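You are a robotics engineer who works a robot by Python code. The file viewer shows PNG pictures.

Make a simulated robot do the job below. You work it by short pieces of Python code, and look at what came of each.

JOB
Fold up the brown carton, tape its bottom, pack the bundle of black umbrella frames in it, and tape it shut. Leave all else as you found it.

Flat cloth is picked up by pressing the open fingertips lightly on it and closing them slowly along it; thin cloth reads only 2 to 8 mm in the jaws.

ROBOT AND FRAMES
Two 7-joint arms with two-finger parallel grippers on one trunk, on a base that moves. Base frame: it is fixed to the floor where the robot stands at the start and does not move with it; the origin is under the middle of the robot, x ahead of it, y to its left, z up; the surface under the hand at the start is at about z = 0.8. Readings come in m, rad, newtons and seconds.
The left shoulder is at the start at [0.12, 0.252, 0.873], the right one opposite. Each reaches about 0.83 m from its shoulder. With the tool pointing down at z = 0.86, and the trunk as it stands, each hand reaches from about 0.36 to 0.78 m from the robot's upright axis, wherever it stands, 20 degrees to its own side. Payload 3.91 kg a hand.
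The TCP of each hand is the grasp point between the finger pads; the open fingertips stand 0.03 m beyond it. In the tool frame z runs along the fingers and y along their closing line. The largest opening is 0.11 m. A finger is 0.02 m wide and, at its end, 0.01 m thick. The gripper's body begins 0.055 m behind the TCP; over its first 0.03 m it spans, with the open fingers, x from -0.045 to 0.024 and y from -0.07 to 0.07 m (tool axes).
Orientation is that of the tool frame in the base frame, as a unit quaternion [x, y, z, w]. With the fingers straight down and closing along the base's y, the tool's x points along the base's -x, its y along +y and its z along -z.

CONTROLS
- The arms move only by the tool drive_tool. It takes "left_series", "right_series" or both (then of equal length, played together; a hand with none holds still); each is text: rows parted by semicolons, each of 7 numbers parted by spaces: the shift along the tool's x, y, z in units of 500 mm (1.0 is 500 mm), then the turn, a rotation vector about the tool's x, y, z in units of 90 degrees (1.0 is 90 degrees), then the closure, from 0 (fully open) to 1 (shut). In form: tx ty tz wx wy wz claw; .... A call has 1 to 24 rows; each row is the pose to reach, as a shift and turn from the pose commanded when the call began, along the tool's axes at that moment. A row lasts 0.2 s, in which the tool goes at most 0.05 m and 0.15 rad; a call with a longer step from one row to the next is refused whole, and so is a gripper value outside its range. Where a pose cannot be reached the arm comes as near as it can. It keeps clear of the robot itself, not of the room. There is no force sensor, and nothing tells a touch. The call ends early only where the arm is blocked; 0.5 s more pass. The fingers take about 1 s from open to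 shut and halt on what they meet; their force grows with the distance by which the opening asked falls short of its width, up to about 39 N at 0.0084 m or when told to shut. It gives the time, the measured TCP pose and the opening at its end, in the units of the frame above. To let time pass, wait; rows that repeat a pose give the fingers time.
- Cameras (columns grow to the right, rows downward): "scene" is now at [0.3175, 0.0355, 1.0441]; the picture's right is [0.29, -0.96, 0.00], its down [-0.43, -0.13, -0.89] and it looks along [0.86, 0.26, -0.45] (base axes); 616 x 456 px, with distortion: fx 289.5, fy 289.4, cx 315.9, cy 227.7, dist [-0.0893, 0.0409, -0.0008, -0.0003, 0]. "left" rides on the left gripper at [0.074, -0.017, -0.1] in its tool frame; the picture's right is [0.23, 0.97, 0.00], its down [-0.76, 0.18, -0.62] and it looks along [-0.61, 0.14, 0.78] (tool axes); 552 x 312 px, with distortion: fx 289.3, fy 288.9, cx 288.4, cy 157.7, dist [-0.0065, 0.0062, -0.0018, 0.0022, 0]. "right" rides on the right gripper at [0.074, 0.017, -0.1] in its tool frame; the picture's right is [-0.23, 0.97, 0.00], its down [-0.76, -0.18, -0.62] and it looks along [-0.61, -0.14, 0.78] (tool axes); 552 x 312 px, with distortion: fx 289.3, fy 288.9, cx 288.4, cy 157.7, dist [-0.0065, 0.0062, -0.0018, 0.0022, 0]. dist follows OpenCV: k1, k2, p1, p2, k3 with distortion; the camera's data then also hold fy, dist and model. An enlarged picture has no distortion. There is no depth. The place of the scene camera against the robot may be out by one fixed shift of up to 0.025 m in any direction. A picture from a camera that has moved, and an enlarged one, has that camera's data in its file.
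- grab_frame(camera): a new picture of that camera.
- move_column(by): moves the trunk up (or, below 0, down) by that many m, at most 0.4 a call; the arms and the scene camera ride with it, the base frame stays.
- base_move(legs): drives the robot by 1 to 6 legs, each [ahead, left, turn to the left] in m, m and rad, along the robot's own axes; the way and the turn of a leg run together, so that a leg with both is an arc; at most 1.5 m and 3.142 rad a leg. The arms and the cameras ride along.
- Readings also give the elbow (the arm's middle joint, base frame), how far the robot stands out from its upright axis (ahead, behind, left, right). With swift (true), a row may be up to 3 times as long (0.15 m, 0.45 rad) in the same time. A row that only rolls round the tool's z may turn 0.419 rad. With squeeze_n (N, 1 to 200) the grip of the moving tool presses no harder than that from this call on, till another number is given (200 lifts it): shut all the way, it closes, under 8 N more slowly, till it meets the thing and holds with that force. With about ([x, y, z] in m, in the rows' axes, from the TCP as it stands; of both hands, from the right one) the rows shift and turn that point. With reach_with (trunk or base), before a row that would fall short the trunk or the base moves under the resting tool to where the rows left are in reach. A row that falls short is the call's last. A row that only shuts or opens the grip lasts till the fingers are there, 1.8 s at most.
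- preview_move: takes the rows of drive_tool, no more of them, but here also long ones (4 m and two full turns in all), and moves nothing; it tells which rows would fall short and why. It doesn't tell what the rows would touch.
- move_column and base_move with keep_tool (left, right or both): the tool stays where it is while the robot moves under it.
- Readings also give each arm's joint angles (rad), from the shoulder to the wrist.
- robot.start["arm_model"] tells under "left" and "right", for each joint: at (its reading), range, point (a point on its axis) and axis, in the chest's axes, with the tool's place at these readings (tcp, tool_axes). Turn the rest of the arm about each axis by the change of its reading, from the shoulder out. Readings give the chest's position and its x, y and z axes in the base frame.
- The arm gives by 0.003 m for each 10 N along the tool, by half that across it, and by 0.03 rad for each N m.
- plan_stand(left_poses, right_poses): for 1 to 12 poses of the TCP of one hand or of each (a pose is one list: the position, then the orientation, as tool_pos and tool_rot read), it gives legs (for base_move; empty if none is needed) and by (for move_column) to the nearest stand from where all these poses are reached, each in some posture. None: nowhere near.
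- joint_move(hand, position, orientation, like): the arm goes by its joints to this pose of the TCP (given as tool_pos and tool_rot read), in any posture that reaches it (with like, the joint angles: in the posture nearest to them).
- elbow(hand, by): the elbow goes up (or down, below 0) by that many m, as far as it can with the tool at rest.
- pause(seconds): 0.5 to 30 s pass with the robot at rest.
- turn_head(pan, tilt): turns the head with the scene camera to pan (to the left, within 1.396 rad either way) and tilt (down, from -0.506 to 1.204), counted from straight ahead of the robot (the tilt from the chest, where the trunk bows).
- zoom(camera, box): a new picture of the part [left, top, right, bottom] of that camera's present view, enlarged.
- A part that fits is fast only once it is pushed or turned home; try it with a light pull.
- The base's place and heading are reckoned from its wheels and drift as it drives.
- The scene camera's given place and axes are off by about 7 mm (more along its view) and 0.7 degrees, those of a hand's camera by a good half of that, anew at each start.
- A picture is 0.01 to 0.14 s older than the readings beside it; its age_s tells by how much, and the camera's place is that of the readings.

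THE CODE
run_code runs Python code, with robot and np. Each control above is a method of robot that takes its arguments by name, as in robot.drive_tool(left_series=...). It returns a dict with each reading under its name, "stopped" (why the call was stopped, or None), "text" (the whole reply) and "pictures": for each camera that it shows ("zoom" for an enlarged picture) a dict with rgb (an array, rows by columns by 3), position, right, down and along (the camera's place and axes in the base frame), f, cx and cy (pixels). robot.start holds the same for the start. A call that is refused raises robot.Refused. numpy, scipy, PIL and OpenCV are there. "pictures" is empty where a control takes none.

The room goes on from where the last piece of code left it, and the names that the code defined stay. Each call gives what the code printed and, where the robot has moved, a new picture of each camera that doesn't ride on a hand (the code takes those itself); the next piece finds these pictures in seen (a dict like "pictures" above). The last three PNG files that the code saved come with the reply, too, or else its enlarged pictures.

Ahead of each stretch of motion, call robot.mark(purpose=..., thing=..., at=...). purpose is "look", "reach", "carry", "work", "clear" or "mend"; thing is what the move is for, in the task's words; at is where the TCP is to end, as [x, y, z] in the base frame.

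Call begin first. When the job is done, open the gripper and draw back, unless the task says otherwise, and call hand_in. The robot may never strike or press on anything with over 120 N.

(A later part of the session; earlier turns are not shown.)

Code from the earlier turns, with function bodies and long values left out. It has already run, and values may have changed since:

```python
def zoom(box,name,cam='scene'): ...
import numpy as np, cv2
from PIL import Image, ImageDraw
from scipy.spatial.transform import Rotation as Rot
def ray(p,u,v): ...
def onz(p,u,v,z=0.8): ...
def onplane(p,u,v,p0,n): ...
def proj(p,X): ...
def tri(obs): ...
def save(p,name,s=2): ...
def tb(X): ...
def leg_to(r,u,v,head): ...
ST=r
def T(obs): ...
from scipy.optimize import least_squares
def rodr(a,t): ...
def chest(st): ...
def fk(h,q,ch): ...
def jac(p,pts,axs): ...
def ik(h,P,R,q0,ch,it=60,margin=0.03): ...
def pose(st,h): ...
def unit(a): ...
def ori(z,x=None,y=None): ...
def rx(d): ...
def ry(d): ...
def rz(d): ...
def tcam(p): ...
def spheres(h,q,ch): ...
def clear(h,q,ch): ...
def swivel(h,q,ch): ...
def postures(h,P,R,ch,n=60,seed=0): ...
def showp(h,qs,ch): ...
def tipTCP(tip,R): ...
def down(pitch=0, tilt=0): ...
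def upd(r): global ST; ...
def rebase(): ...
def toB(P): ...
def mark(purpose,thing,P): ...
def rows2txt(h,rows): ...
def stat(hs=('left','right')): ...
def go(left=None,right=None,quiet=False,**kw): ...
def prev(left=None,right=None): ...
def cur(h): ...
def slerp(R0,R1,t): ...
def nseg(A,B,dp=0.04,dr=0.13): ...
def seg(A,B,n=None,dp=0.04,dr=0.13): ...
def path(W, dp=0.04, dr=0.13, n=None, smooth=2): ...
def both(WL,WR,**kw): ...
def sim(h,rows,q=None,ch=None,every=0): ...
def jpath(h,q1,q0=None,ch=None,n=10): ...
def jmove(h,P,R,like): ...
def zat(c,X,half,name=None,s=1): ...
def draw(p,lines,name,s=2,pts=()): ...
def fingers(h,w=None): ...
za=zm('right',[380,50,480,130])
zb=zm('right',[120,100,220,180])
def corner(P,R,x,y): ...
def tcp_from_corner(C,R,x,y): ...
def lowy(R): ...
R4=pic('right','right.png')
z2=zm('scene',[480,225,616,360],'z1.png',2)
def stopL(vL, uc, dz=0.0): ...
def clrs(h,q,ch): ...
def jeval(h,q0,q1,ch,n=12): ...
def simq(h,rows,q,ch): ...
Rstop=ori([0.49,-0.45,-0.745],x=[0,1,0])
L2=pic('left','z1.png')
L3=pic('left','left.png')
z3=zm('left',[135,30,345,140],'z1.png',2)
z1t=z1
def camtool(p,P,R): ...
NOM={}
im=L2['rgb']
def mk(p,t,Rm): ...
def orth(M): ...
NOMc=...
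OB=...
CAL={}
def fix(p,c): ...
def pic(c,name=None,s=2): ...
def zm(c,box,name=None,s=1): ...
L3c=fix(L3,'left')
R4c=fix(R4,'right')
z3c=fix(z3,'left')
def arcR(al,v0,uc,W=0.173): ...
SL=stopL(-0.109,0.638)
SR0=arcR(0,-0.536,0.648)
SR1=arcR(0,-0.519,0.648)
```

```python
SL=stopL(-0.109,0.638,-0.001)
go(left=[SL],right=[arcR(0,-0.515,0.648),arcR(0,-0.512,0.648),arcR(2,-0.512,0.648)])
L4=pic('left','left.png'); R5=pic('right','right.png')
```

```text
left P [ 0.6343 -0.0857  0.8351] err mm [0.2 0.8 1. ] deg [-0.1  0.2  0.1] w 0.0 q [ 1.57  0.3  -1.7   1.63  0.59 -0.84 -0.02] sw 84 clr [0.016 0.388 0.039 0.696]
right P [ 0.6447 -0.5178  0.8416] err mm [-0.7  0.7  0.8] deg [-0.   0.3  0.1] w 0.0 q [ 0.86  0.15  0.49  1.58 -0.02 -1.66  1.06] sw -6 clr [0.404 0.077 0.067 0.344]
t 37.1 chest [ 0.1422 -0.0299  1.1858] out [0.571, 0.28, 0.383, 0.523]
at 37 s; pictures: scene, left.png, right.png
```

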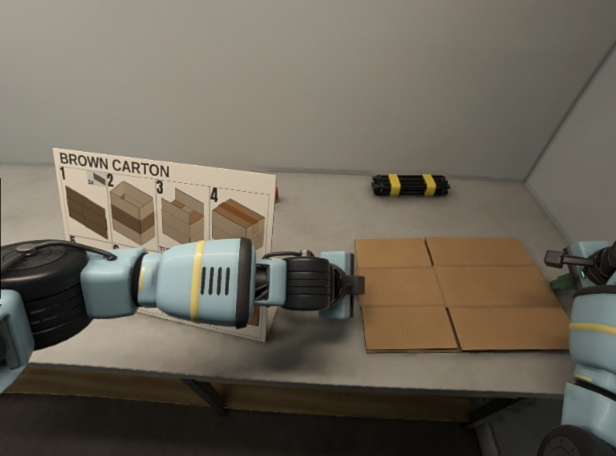

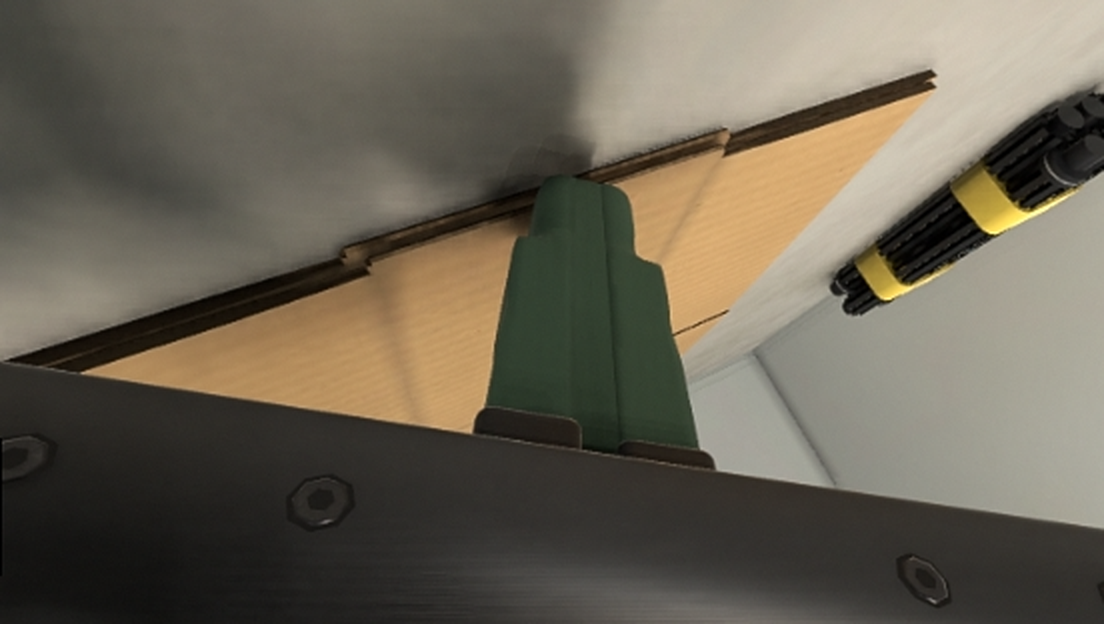

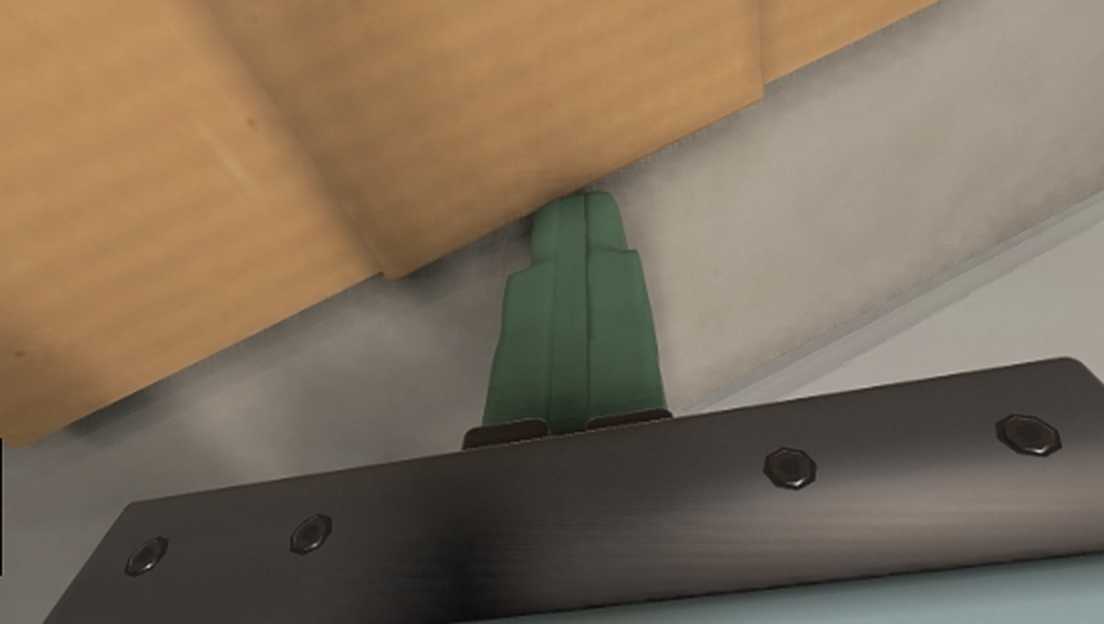

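```python
z3=zm('left',[220,55,350,130]); draw(z3,fingers('left'),'z1.png',2)
z4=zm('right',[230,60,340,135]); draw(z4,fingers('right'),'z2.png',2)
print(onz(L4,171,125.5,0.801),onz(L4,362.5,64.5,0.801))
z5=zm('scene',[520,240,600,310],'z3.png',2)
```

```text
[ 0.5988 -0.1053  0.801 ] [ 0.7016 -0.1018  0.801 ]
at 37 s; pictures: z1.png, z2.png, z3.png
```

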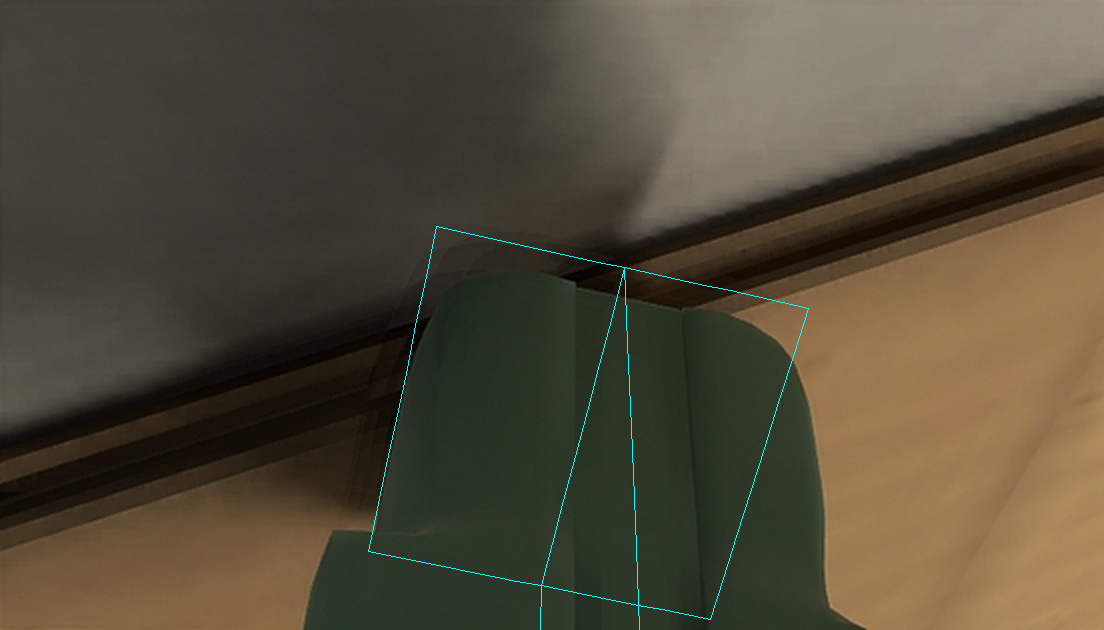

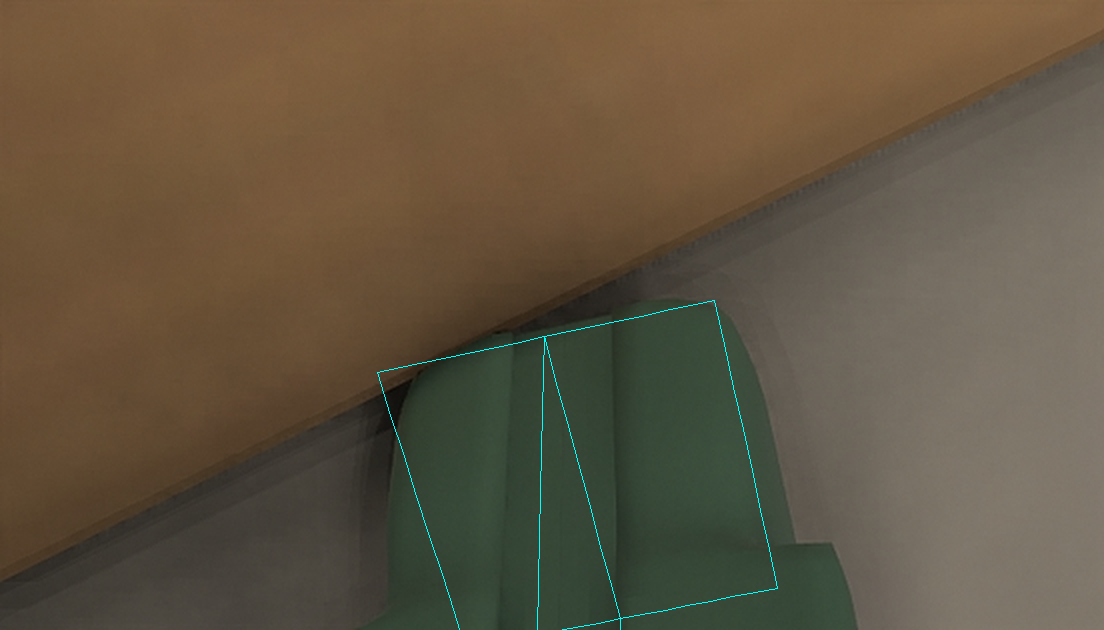

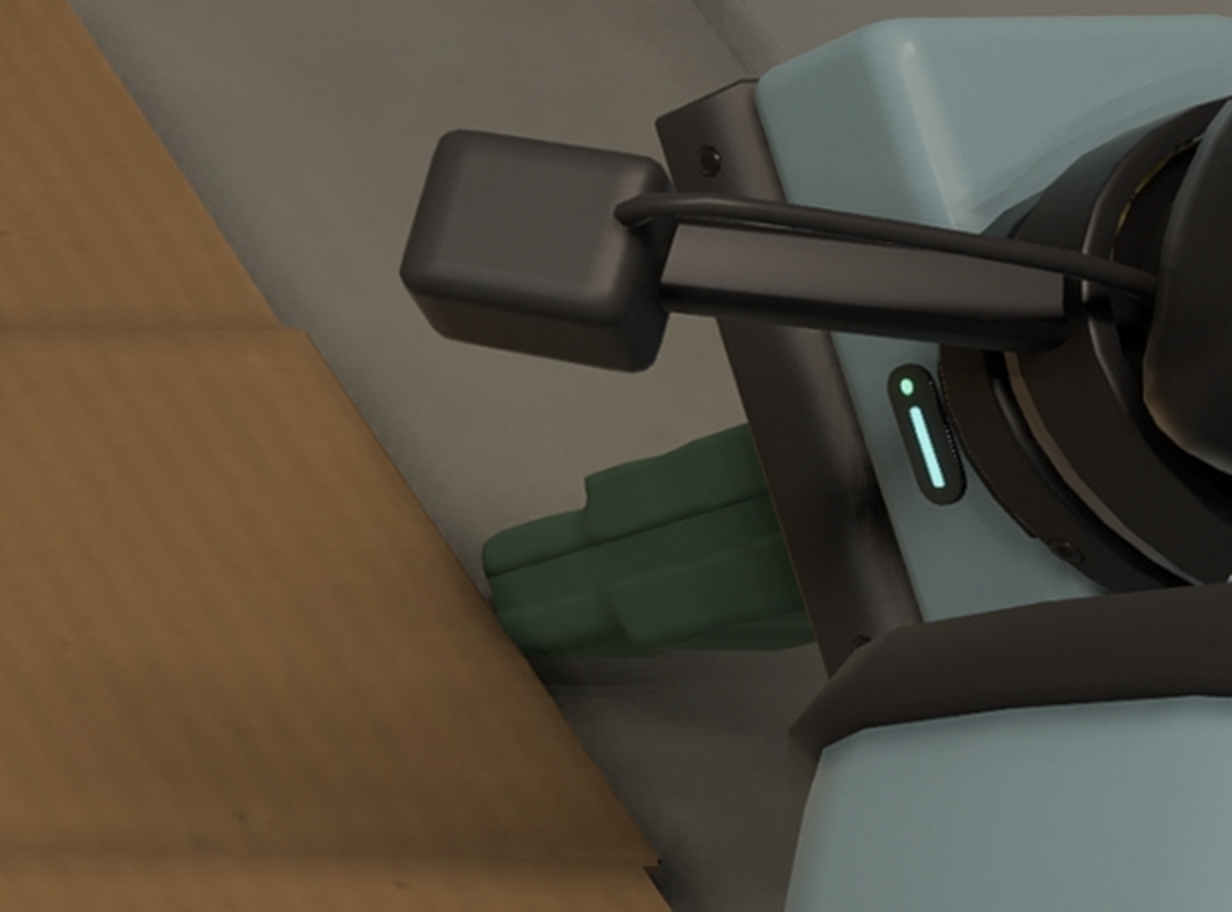

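```python
def dz(A,d): return (A[0]+np.array(d),A[1],A[2])
SL=stopL(-0.109,0.638,-0.002)
go(left=[SL],right=[dz(arcR(0,-0.512,0.648),[0,0,-0.0015]),dz(arcR(0,-0.508,0.648),[0,0,-0.0015]),dz(arcR(0,-0.504,0.648),[0,0,-0.001])])
L4=pic('left','left.png'); R5=pic('right','right.png')
```

```text
left P [ 0.6339 -0.0847  0.8344] err mm [-0.2  1.9  1.3] deg [ 0.  -0.   0.4] w 0.0 q [ 1.57  0.3  -1.7   1.63  0.59 -0.85 -0.02] sw 84 clr [0.016 0.388 0.039 0.699]
right P [ 0.6439 -0.5123  0.8371] err mm [-1.8 -2.3  2.1] deg [-0.5 -0.1 -0.3] w 0.0 q [ 0.84  0.13  0.48  1.59 -0.03 -1.65  1.08] sw -6 clr [0.401 0.083 0.06  0.361]
t 38.1 chest [ 0.1418 -0.0299  1.1859] out [0.571, 0.28, 0.384, 0.517]
at 38 s; pictures: scene, left.png, right.png
```

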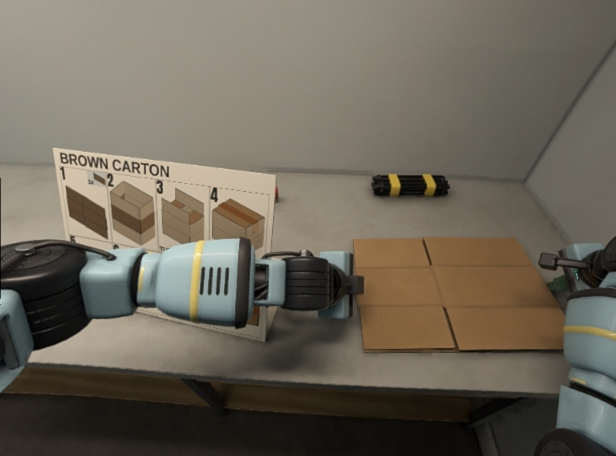

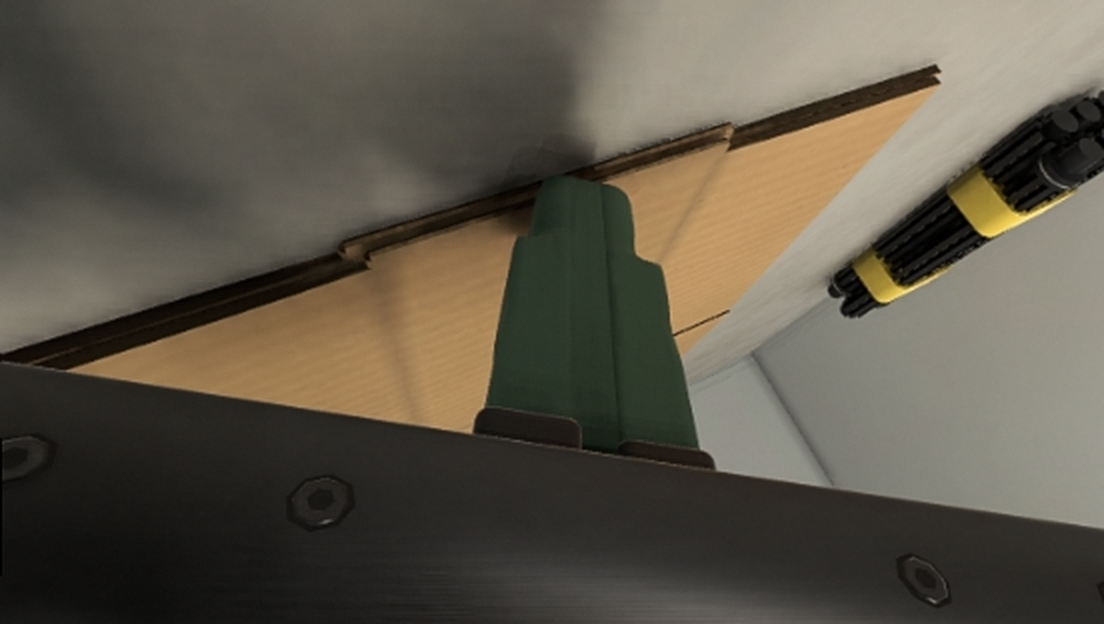

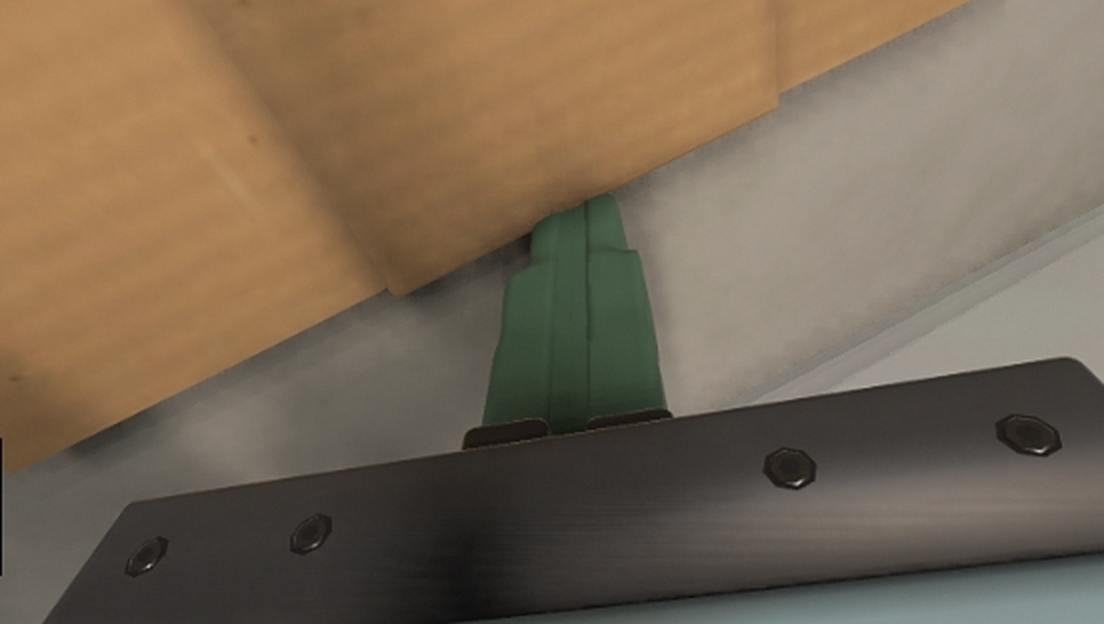

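```python
def arcR(al,v0=-0.504,uc=0.648,W=0.173):
    a=np.radians(al); R=ori(down(22+18*al/90,-8),x=[0,1,0])
    lag=0.015*min(al/30,1)
    C=[uc,v0+W*(1-np.cos(a))-0.022*np.clip((al-12)/78,0,1),0.8028+W*np.sin(a)-lag]
    return (tcp_from_corner(C,R,0.01,lowy(R)),R,1.0)
rows=[arcR(a) for a in (2,5,9,14,19,24,30)]
mark("work","brown carton: open it into a tube",rows[-1][0])
go(right=rows); stat(('left',))
L4=pic('left','left.png'); R5=pic('right','right.png')
```

```text
right P [ 0.6409 -0.4974  0.9089] err mm [-1.4 -5.3  2.5] deg [-0.8 -0.2 -0.6] w 0.0 q [ 0.88  0.11  0.48  1.79 -0.02 -1.78  1.08] sw -8 clr [0.391 0.097 0.073 0.232]
t 39.8 chest [ 0.1416 -0.03    1.1859] out [0.559, 0.28, 0.386, 0.502]
left P [ 0.6345 -0.0816  0.8343] err mm [0.4 5.  1.2] deg [ 0.6 -0.1  0.5] w 0.0 q [ 1.57  0.3  -1.7   1.64  0.59 -0.86 -0.02] sw 84 clr [0.016 0.387 0.039 0.703]
t 39.8 chest [ 0.1416 -0.03    1.1859] out [0.559, 0.28, 0.386, 0.502]
at 40 s; pictures: scene, left.png, right.png
```

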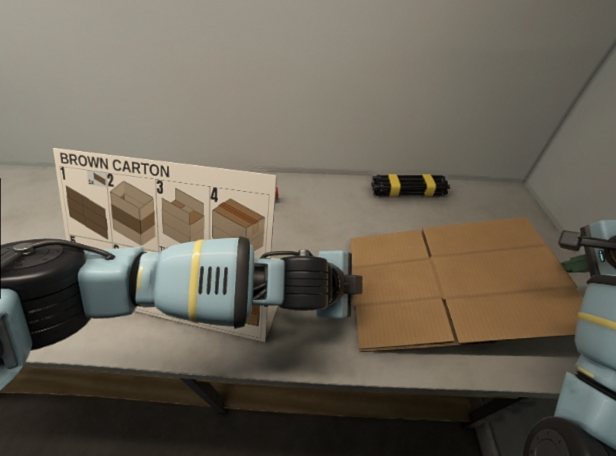

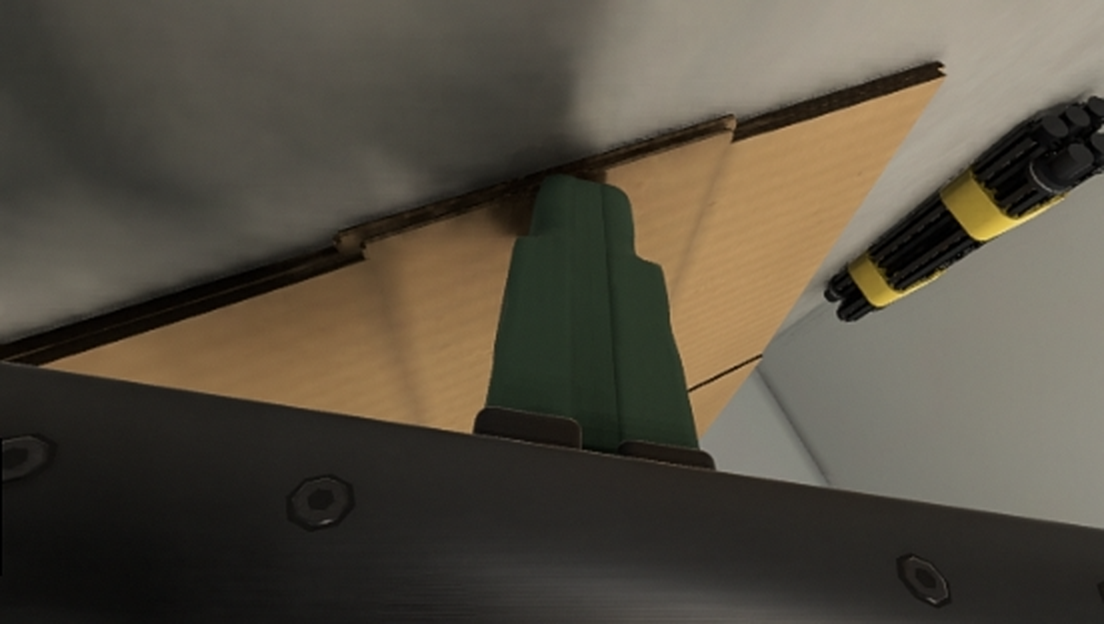

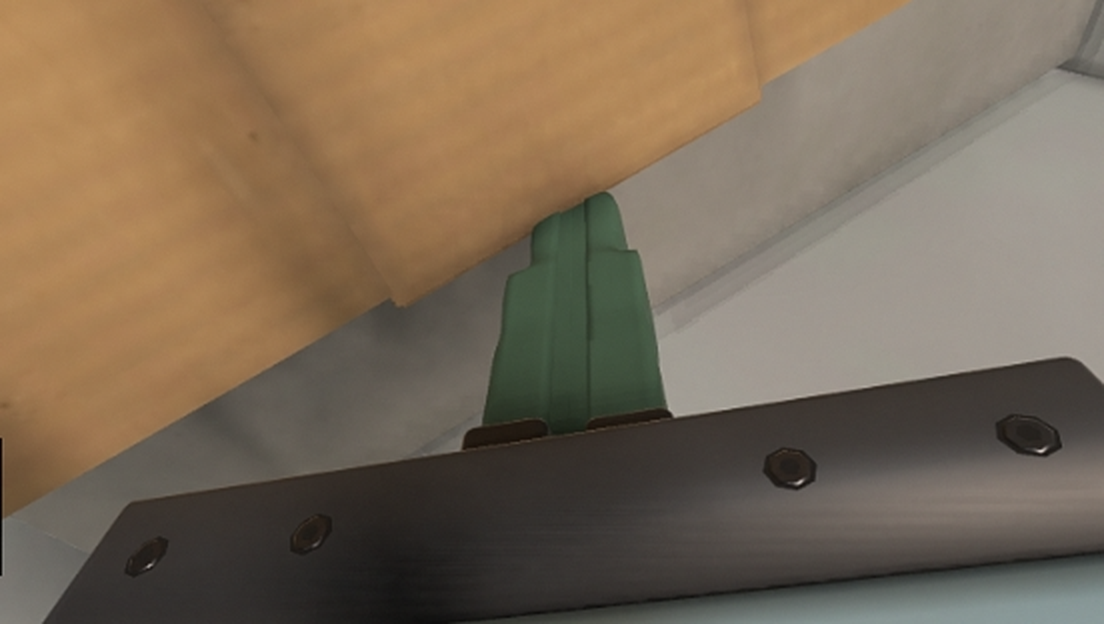

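```python
z1=zm('scene',[350,300,470,370],'z1.png',2)
z2=zm('scene',[440,290,580,370],'z2.png',2)
z3=zm('left',[150,95,220,150],'z3.png',2)
```

```text
at 40 s; pictures: z1.png, z2.png, z3.png
```

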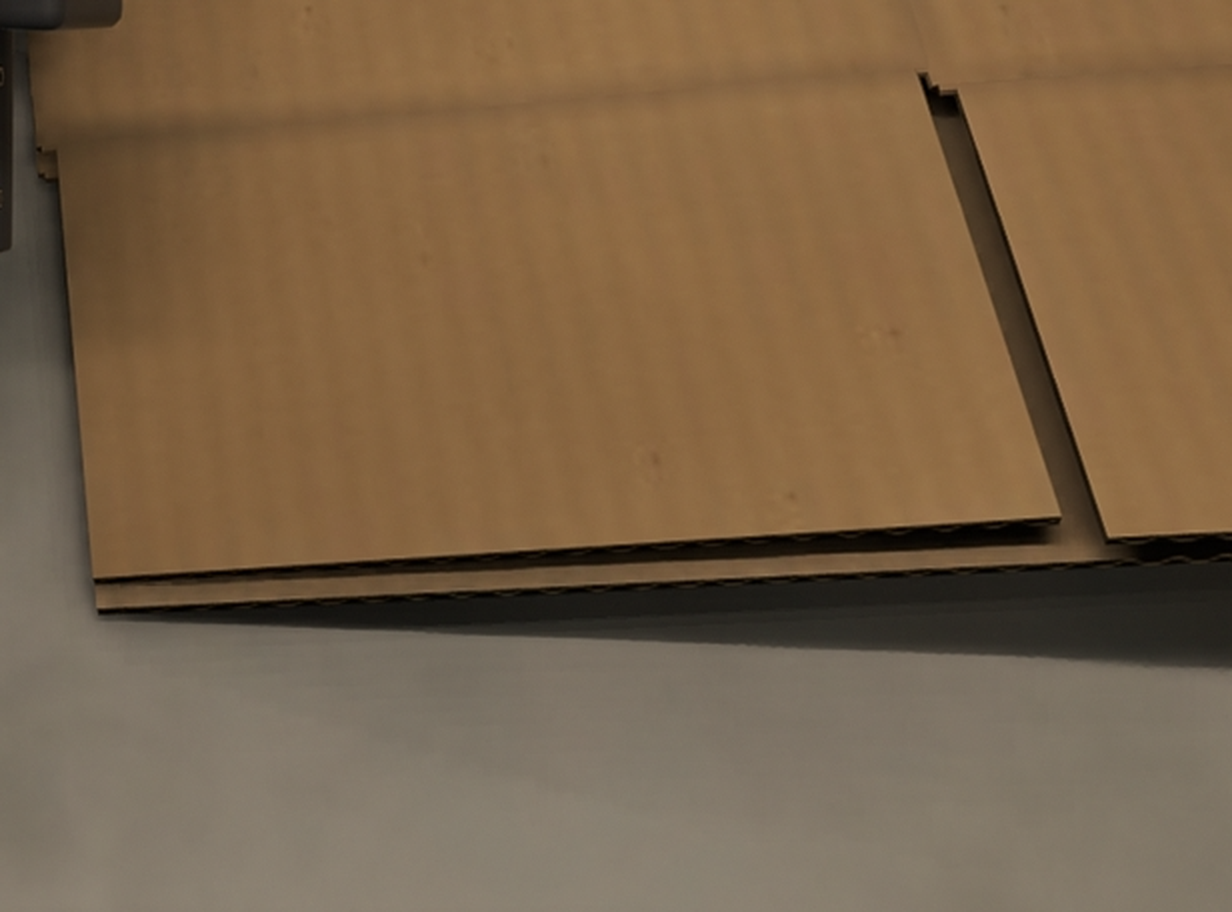

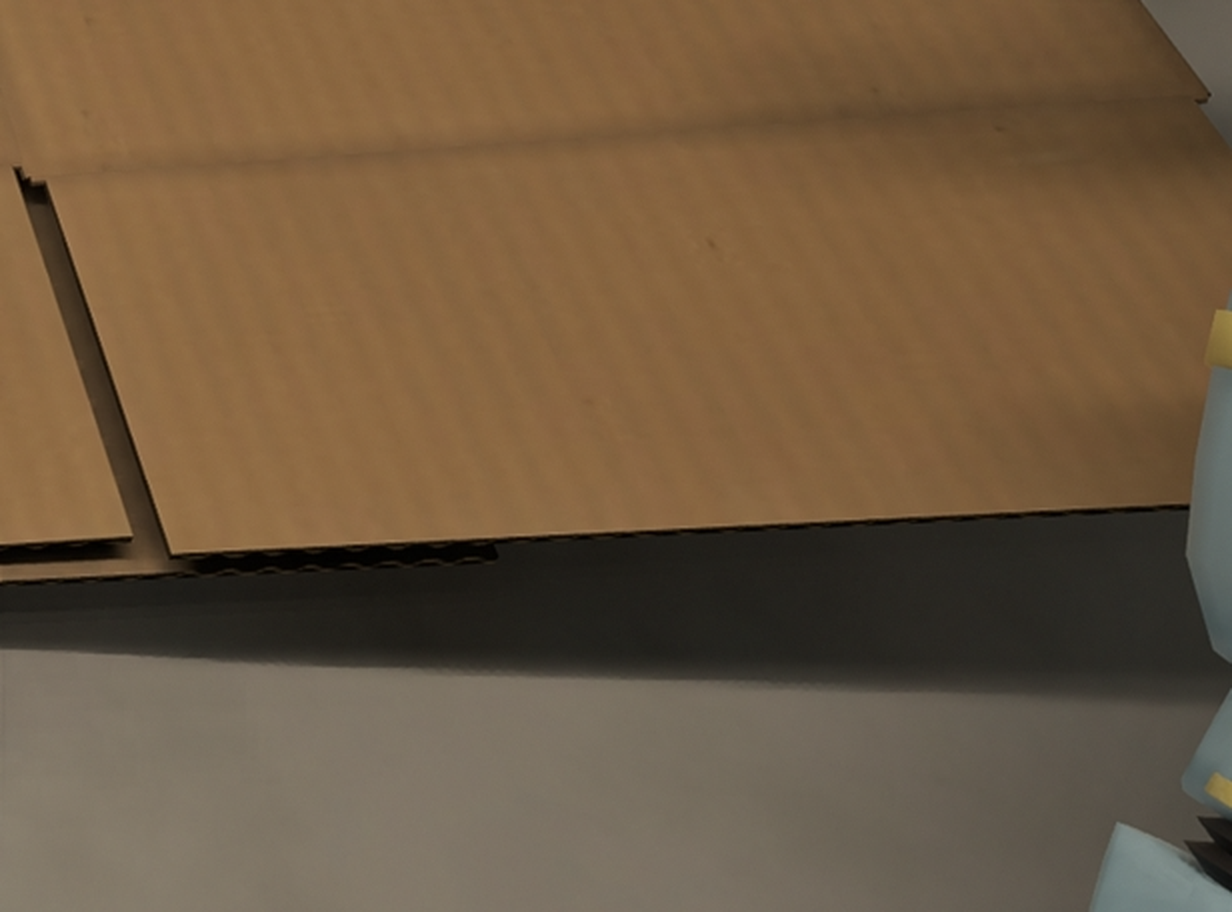

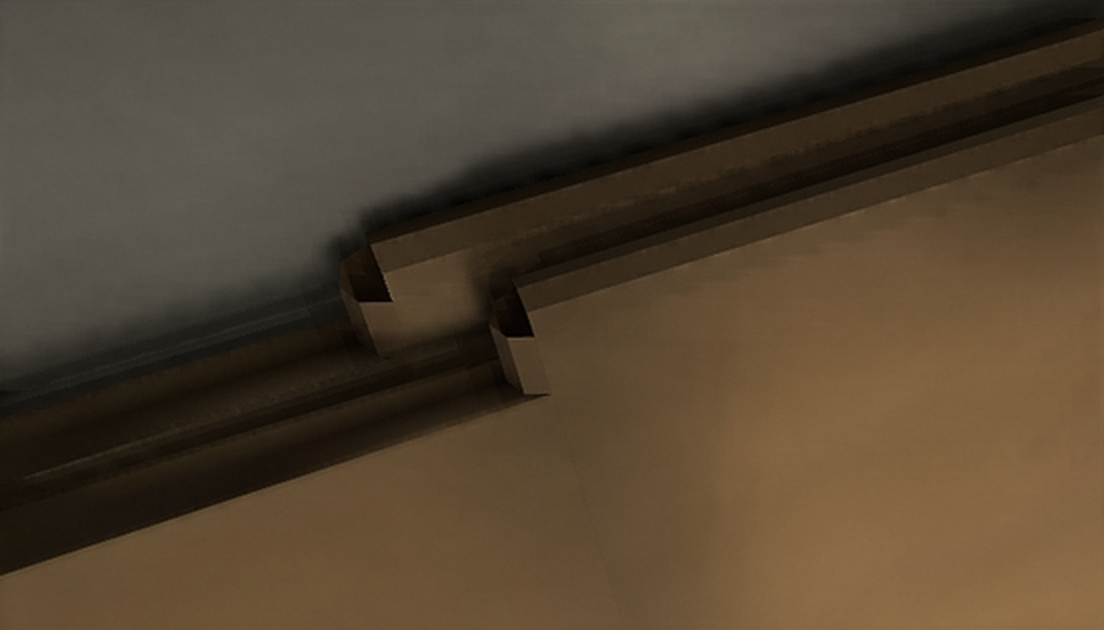

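```python
A=cur('right'); B=dz(A,[0,-0.0095,0.002])
mark("mend","brown carton: ease the squeeze",B[0])
go(right=seg(A,B,3)); stat(('left',))
z1=zm('scene',[350,290,520,380],'z1.png',2)
```

```text
right P [ 0.6414 -0.5021  0.9087] err mm [-0.9 -0.4  0.3] deg [ 0.  -0.  -0.2] w 0.0 q [ 0.89  0.12  0.49  1.77 -0.   -1.78  1.07] sw -8 clr [0.393 0.093 0.072 0.225]
t 40.9 chest [ 0.1419 -0.0295  1.1859] out [0.56, 0.28, 0.384, 0.507]
left P [ 0.6339 -0.084   0.8355] err mm [-0.2  2.6  2.4] deg [ 0.1 -0.2  0.3] w 0.0 q [ 1.57  0.3  -1.7   1.64  0.59 -0.85 -0.02] sw 84 clr [0.016 0.388 0.04  0.699]
t 40.9 chest [ 0.1419 -0.0295  1.1859] out [0.56, 0.28, 0.384, 0.507]
at 41 s; pictures: scene, z1.png
```

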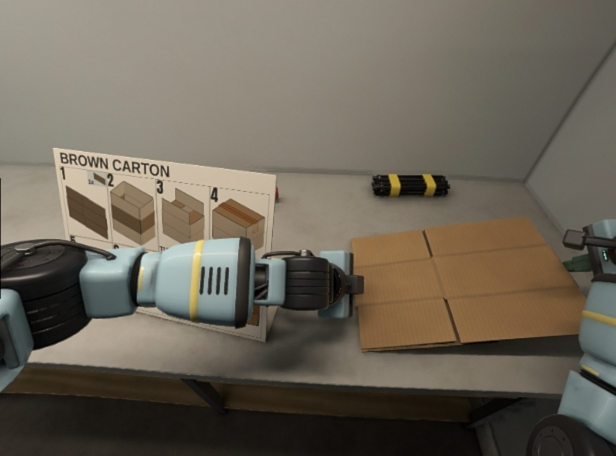

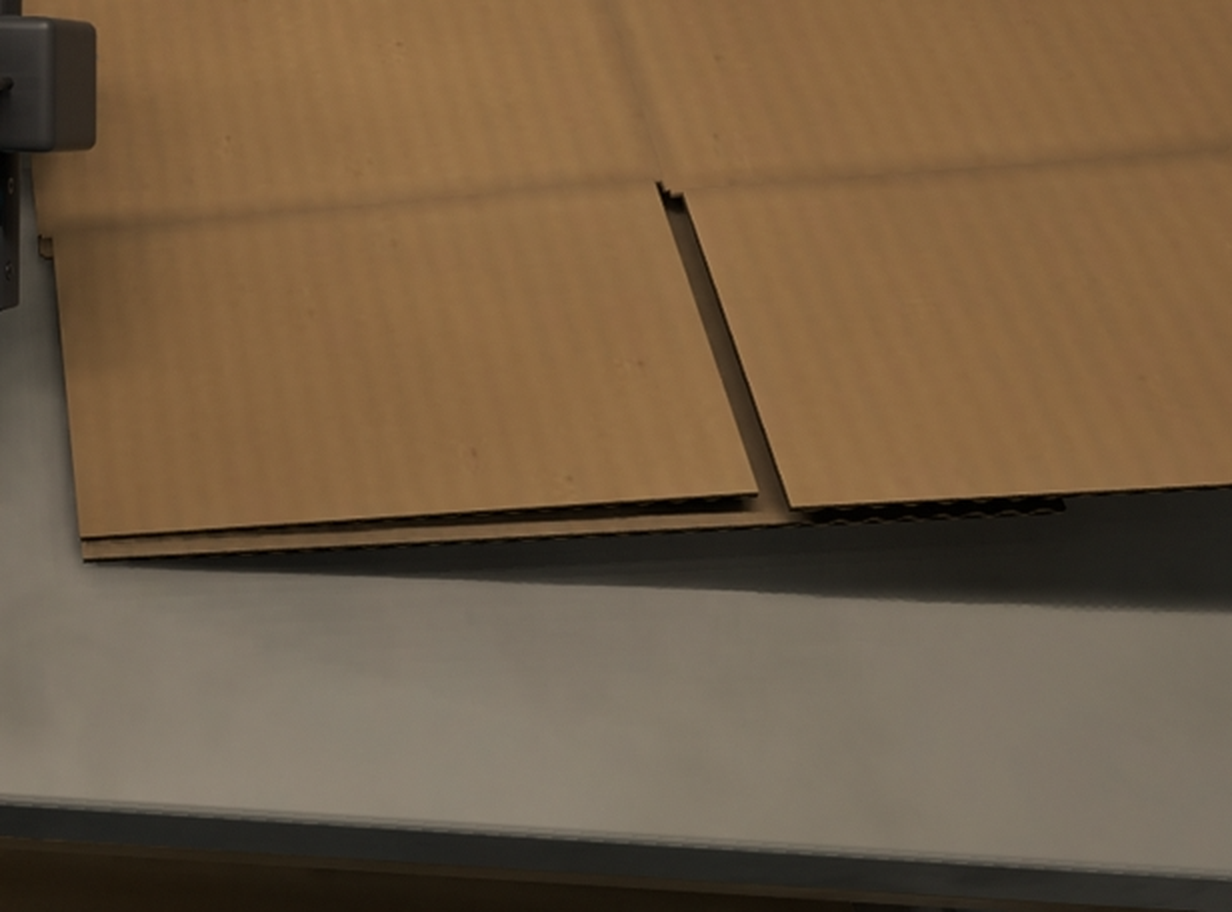

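```python
A=cur('right'); B=arcR(0,-0.507); B=dz(B,[0,0,0.002]); M=seg(A,B,2)[0]; M=dz(M,[0,-0.0012,0])
rows=seg(A,M,2)+seg(M,B,2)+[dz(B,[0,-0.012,0.002]),dz(B,[0,-0.018,0.035])]
mark("mend","brown carton: lay it down again",rows[-1][0])
go(right=rows)
Rpin=Rstop
PIN=(tcp_from_corner([0.655,-0.235,0.8105],Rpin,0.01,lowy(Rpin)),Rpin,1.0)
rowsL=path([cur('left'),dz(cur('left'),[0,0.002,0.035]),dz(PIN,[0,0,0.035]),dz(PIN,[0,0,0.004])])+[PIN]
sim('left',rowsL); prev(left=rowsL)
z1=zm('scene',[350,230,600,400],'z1.png',2)
```

```text
right P [ 0.6456 -0.5313  0.8713] err mm [-0.  -0.2 -1. ] deg [0.  0.  0.1] w 0.0 q [ 0.91  0.18  0.5   1.59 -0.02 -1.74  1.04] sw -6 clr [0.41  0.063 0.075 0.27 ]
t 43.3 chest [ 0.1419 -0.0297  1.1859] out [0.572, 0.28, 0.384, 0.537]
left n 6 worst clr [0.027 0.374 0.047 0.253] maxerr 0.0000 end q [ 1.58 -0.15 -1.68  1.15  0.69 -0.82 -0.09] sw 81
every row is in reach
at 43 s; pictures: scene, z1.png
```

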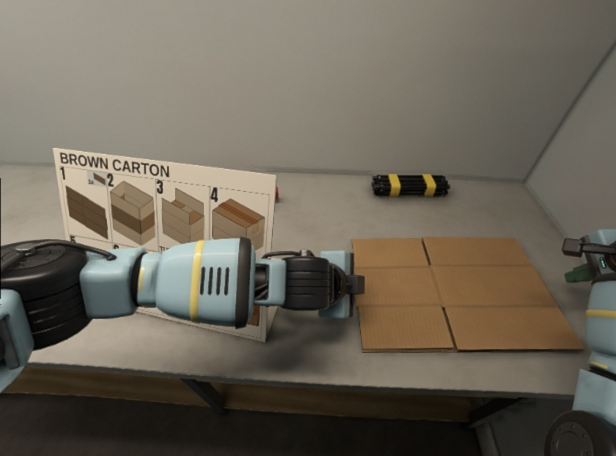

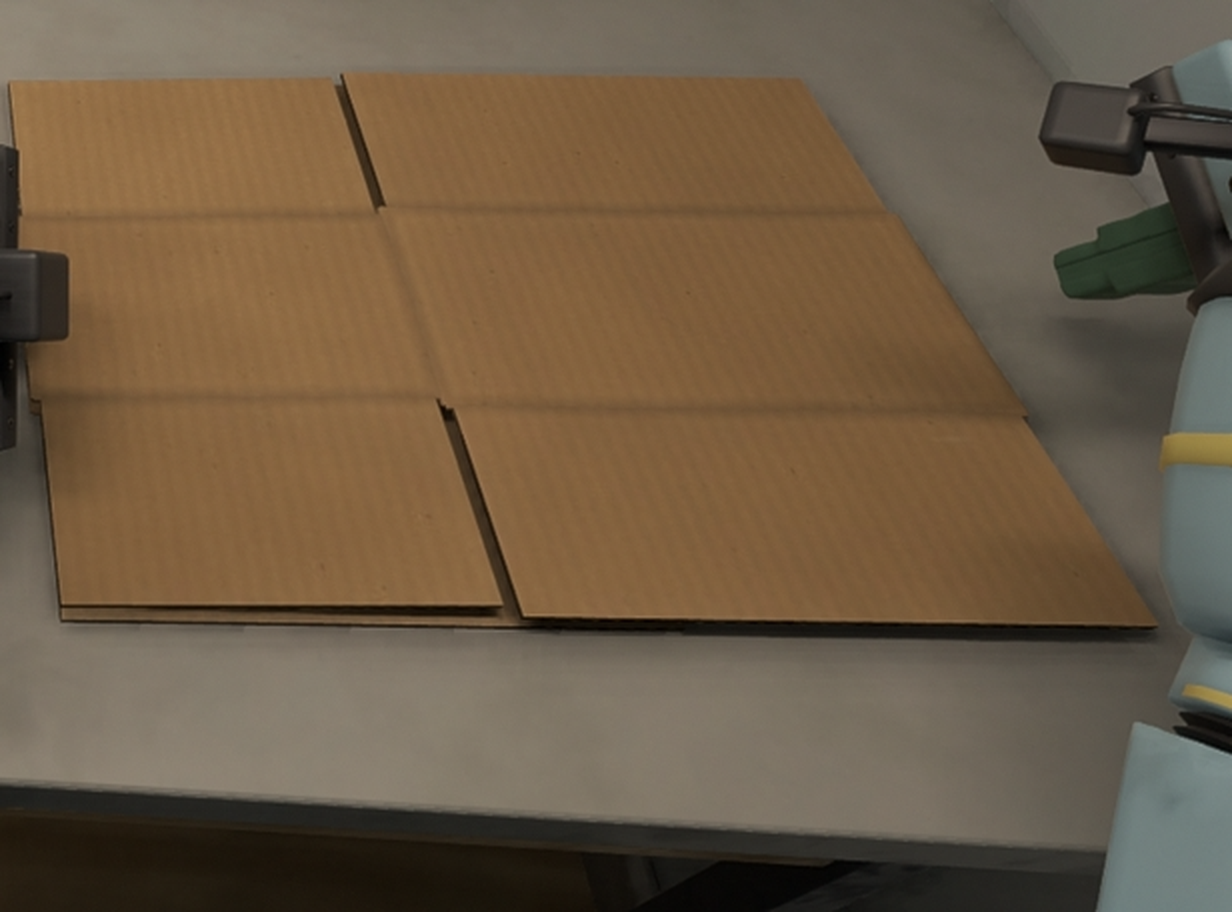

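```python
for n,uv in dict(FL=(62,606),s1=(502,606),s2=(523,616),FR=(1157,626),cFR=(1028,417),se=(450,408),BR=(800,78),BL=(10,80)).items():
    print(n,onz(z1,uv[0]/2-.25,uv[1]/2-.25,0.811))
def Rp(p): return ori([np.cos(np.radians(p)),0,-np.sin(np.radians(p))],x=[0,1,0])
def chisel(E,p,w=0.04):
    R=Rp(p); return (np.array(E)-R@np.array([0,-w/2,0.03]),R,1-w/0.11)
C0=chisel([0.503,-0.44,0.8035],37)
rowsR=path([cur('right'),dz(C0,[0,-0.01,0.045]),dz(C0,[0,0,0.006])])+[C0]
sim('right',rowsR); prev(right=rowsR)
PIN=(tcp_from_corner([0.66,-0.24,0.8085],Rpin,0.01,lowy(Rpin)),Rpin,1.0)
rowsL=path([cur('left'),dz(cur('left'),[0,0.002,0.035]),dz(PIN,[0,0,0.035]),dz(PIN,[0,0,0.005])],n=len(rowsR)-1)+[PIN]
mark("reach","top flap of the brown carton",C0[0])
go(left=rowsL,right=rowsR)
R5=pic('right','right.png')
```

```text
FL [ 0.5102 -0.0993  0.811 ]
s1 [ 0.5179 -0.2671  0.811 ]
s2 [ 0.5145 -0.2739  0.811 ]
FR [ 0.5218 -0.5121  0.811 ]
cFR [ 0.6079 -0.5123  0.811 ]
se [ 0.6009 -0.2695  0.811 ]
BR [ 0.8008 -0.503   0.811 ]
BL [ 0.7803 -0.0906  0.811 ]
right n 7 worst clr [0.392 0.077 0.036 0.129] maxerr 0.0001 end q [ 0.32 -0.27  0.81  2.25  0.55 -1.37  0.75] sw -10
every row is in reach
left P [ 0.651  -0.234   0.8427] err mm [-0.2  1.4  2.6] deg [-0.4 -0.2 -0.1] w 0.0 q [ 1.58 -0.17 -1.69  1.1   0.7  -0.8  -0.1 ] sw 81 clr [0.063 0.371 0.046 0.228]
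right P [ 0.4898 -0.4414  0.8431] err mm [-1.3 -1.4  5.6] deg [-0.4 -0.5 -0.1] w 0.0391 q [ 0.14 -0.08  0.64  2.26  0.6  -1.22  0.99] sw 7 clr [0.44  0.14  0.039 0.251]
t 45.9 chest [ 0.1419 -0.029   1.1865] out [0.568, 0.28, 0.316, 0.461]
at 46 s; pictures: scene, right.png
```

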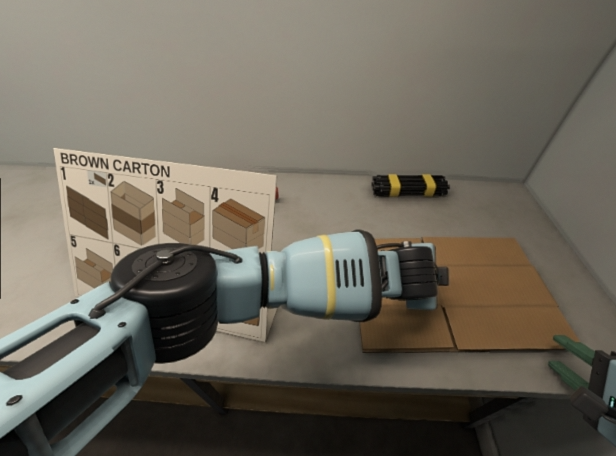

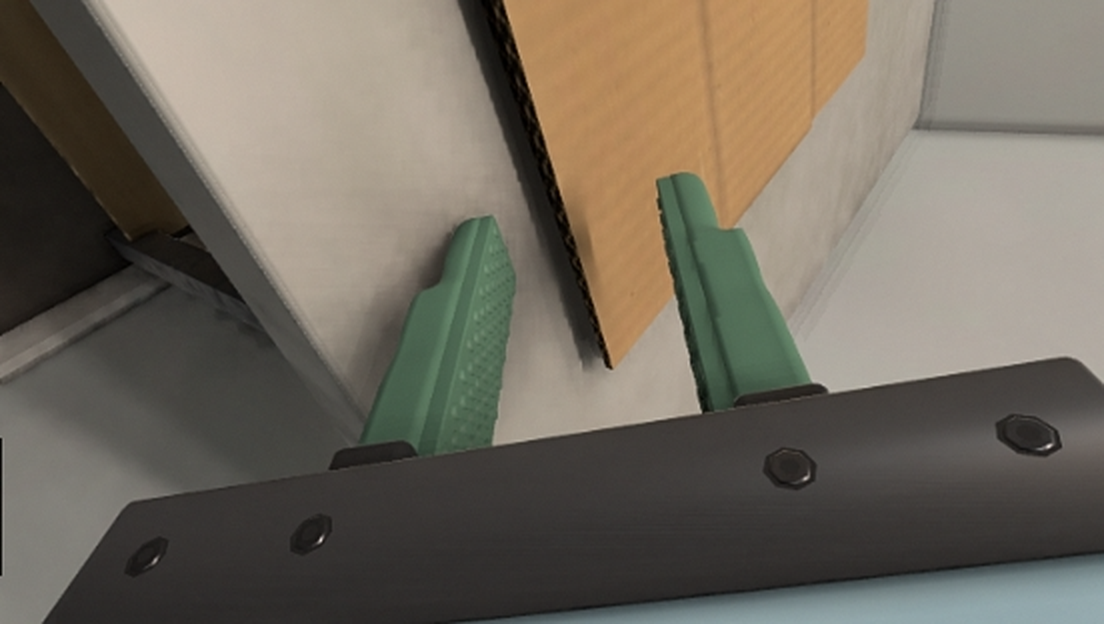

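```python
z4=zm('right',[215,85,345,200]); draw(z4,fingers('right'),'z1.png',2)
z5=zm('scene',[530,320,600,385]); draw(z5,fingers('right'),'z2.png',2)
```

```text
at 46 s; pictures: z1.png, z2.png
```

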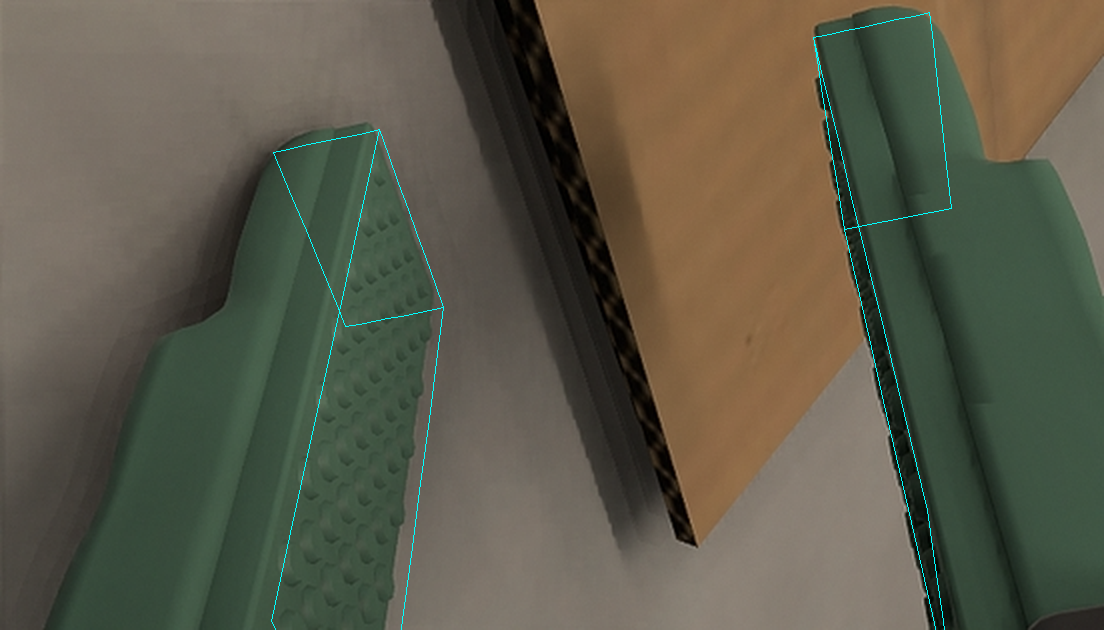

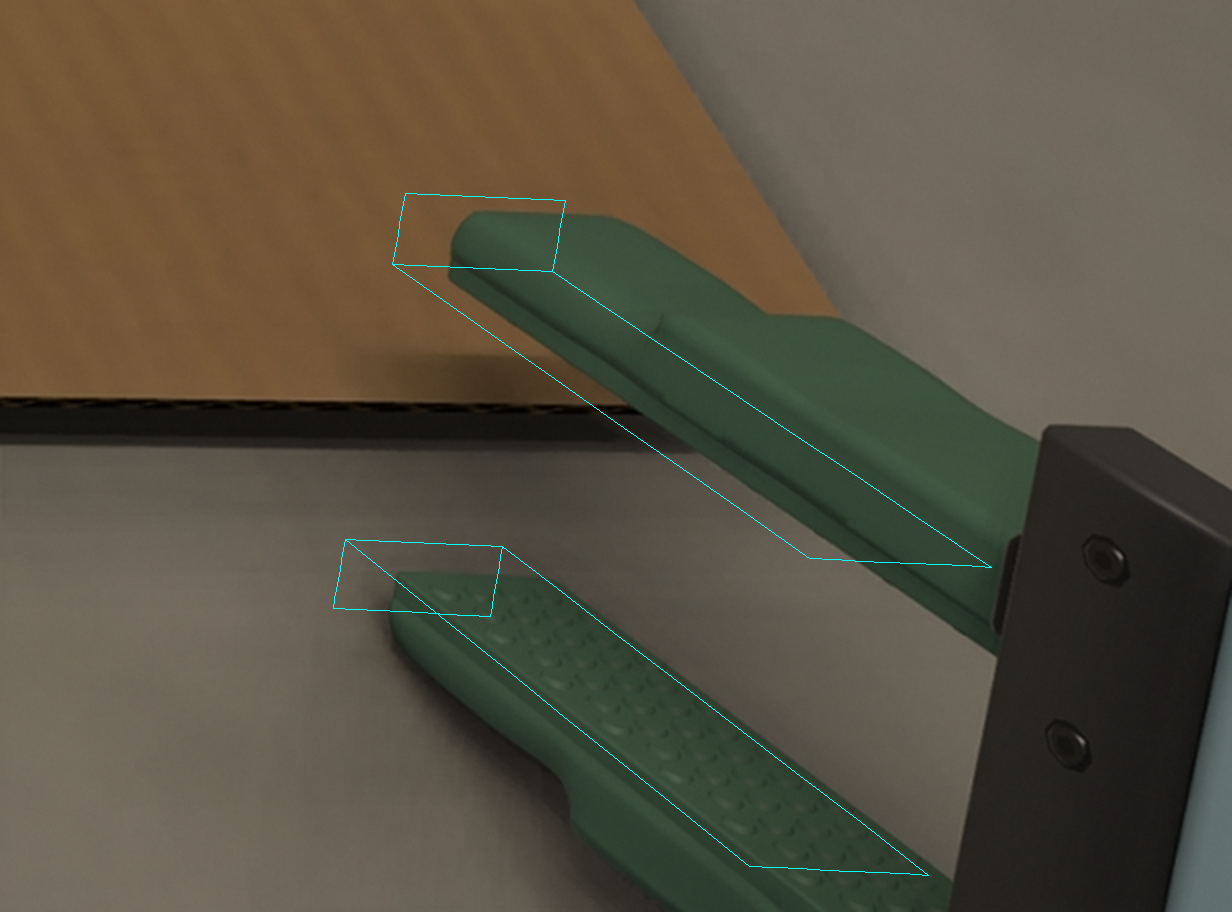

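```python
P,R=pose(ST,'right'); w=ST['right_gripper_width']/2
SOBS=[(z5,(398.5/2,572/2),P+R@[0.01,-w,0.03]),(z5,(554/2,578/2),P+R@[-0.01,-w,0.03]),(z5,(449/2,276/2),P+R@[0.01,w,0.03])]
def calscene():
    def res(x):
        r=[]
        for p,uv,X in SOBS:
            Rm=np.stack([p['right'],p['down'],p['along']],1); q=mk(p,p['position']+Rm@x[:3],Rm@Rot.from_rotvec(x[3:]).as_matrix())
            r.append((proj(q,X)[0]-uv)*289.5/p['f']/0.5)
        return np.r_[np.ravel(r),x[:3]/np.array([0.006,0.006,0.012]),x[3:]/0.007]
    s=least_squares(res,np.zeros(6)); print(s.x,np.round(s.fun,1)); return s.x
CAL['scene']=calscene()
z5c=fix(z5,'scene')
def plane(p,a,b):
    o,d1=ray(p,*a); _,d2=ray(p,*b); return o,unit(np.cross(d1,d2))
o,n=plane(z5c,(0,397/2),(300,405/2))
for uv in [(539/2,0),(620/2,280/2),(697/2,546/2)]: print('top edge',onplane(z4,*uv,o,n))
X=onplane(z4,310,140,o,n); print('under',onplane(z4,590/2,280/2,X,[1,0.03,0]))
print('E',P+R@[0,-w,0.03])
```

```text
[ 0.001   0.0017  0.0093  0.0008 -0.0002 -0.0009] [-0.2 -0.9  0.6 -0.6 -0.4  1.5  0.2  0.3  0.8  0.1 -0.  -0.1]
top edge [ 0.5208 -0.428   0.815 ]
top edge [ 0.5221 -0.4612  0.8144]
top edge [ 0.5238 -0.5032  0.8138]
under [ 0.5222 -0.4623  0.8101]
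E [ 0.5023 -0.4416  0.8095]
at 46 s; pictures: none, as the robot has not moved
```

```python
v=-0.44
rows=[chisel([0.507,v,0.8095],43),chisel([0.512,v,0.8085],49),chisel([0.517,v,0.8072],55),chisel([0.521,v,0.8066],55),chisel([0.525,v,0.8070],55),
      chisel([0.5265,v,0.812],53),chisel([0.528,v,0.820],49),chisel([0.531,v,0.829],44)]
mark("work","top flap of the brown carton: lift its edge",rows[-1][0])
go(right=rows); stat(('left',))
R5=pic('right','right.png')
```

```text
right P [ 0.5212 -0.4406  0.8633] err mm [-2.1 -0.6 -0.9] deg [-0.1  0.2  0. ] w 0.0407 q [ 0.3   0.01  0.58  2.25  0.45 -1.46  1.13] sw 4 clr [0.43  0.139 0.054 0.267]
t 47.9 chest [ 0.1424 -0.0292  1.1864] out [0.569, 0.28, 0.316, 0.46]
left P [ 0.6523 -0.2359  0.8433] err mm [ 1.2 -0.4  3.2] deg [-0.2 -0.6 -0. ] w 0.0 q [ 1.58 -0.17 -1.69  1.11  0.7  -0.8  -0.1 ] sw 81 clr [0.062 0.369 0.048 0.232]
t 47.9 chest [ 0.1424 -0.0292  1.1864] out [0.569, 0.28, 0.316, 0.46]
at 48 s; pictures: scene, right.png
```

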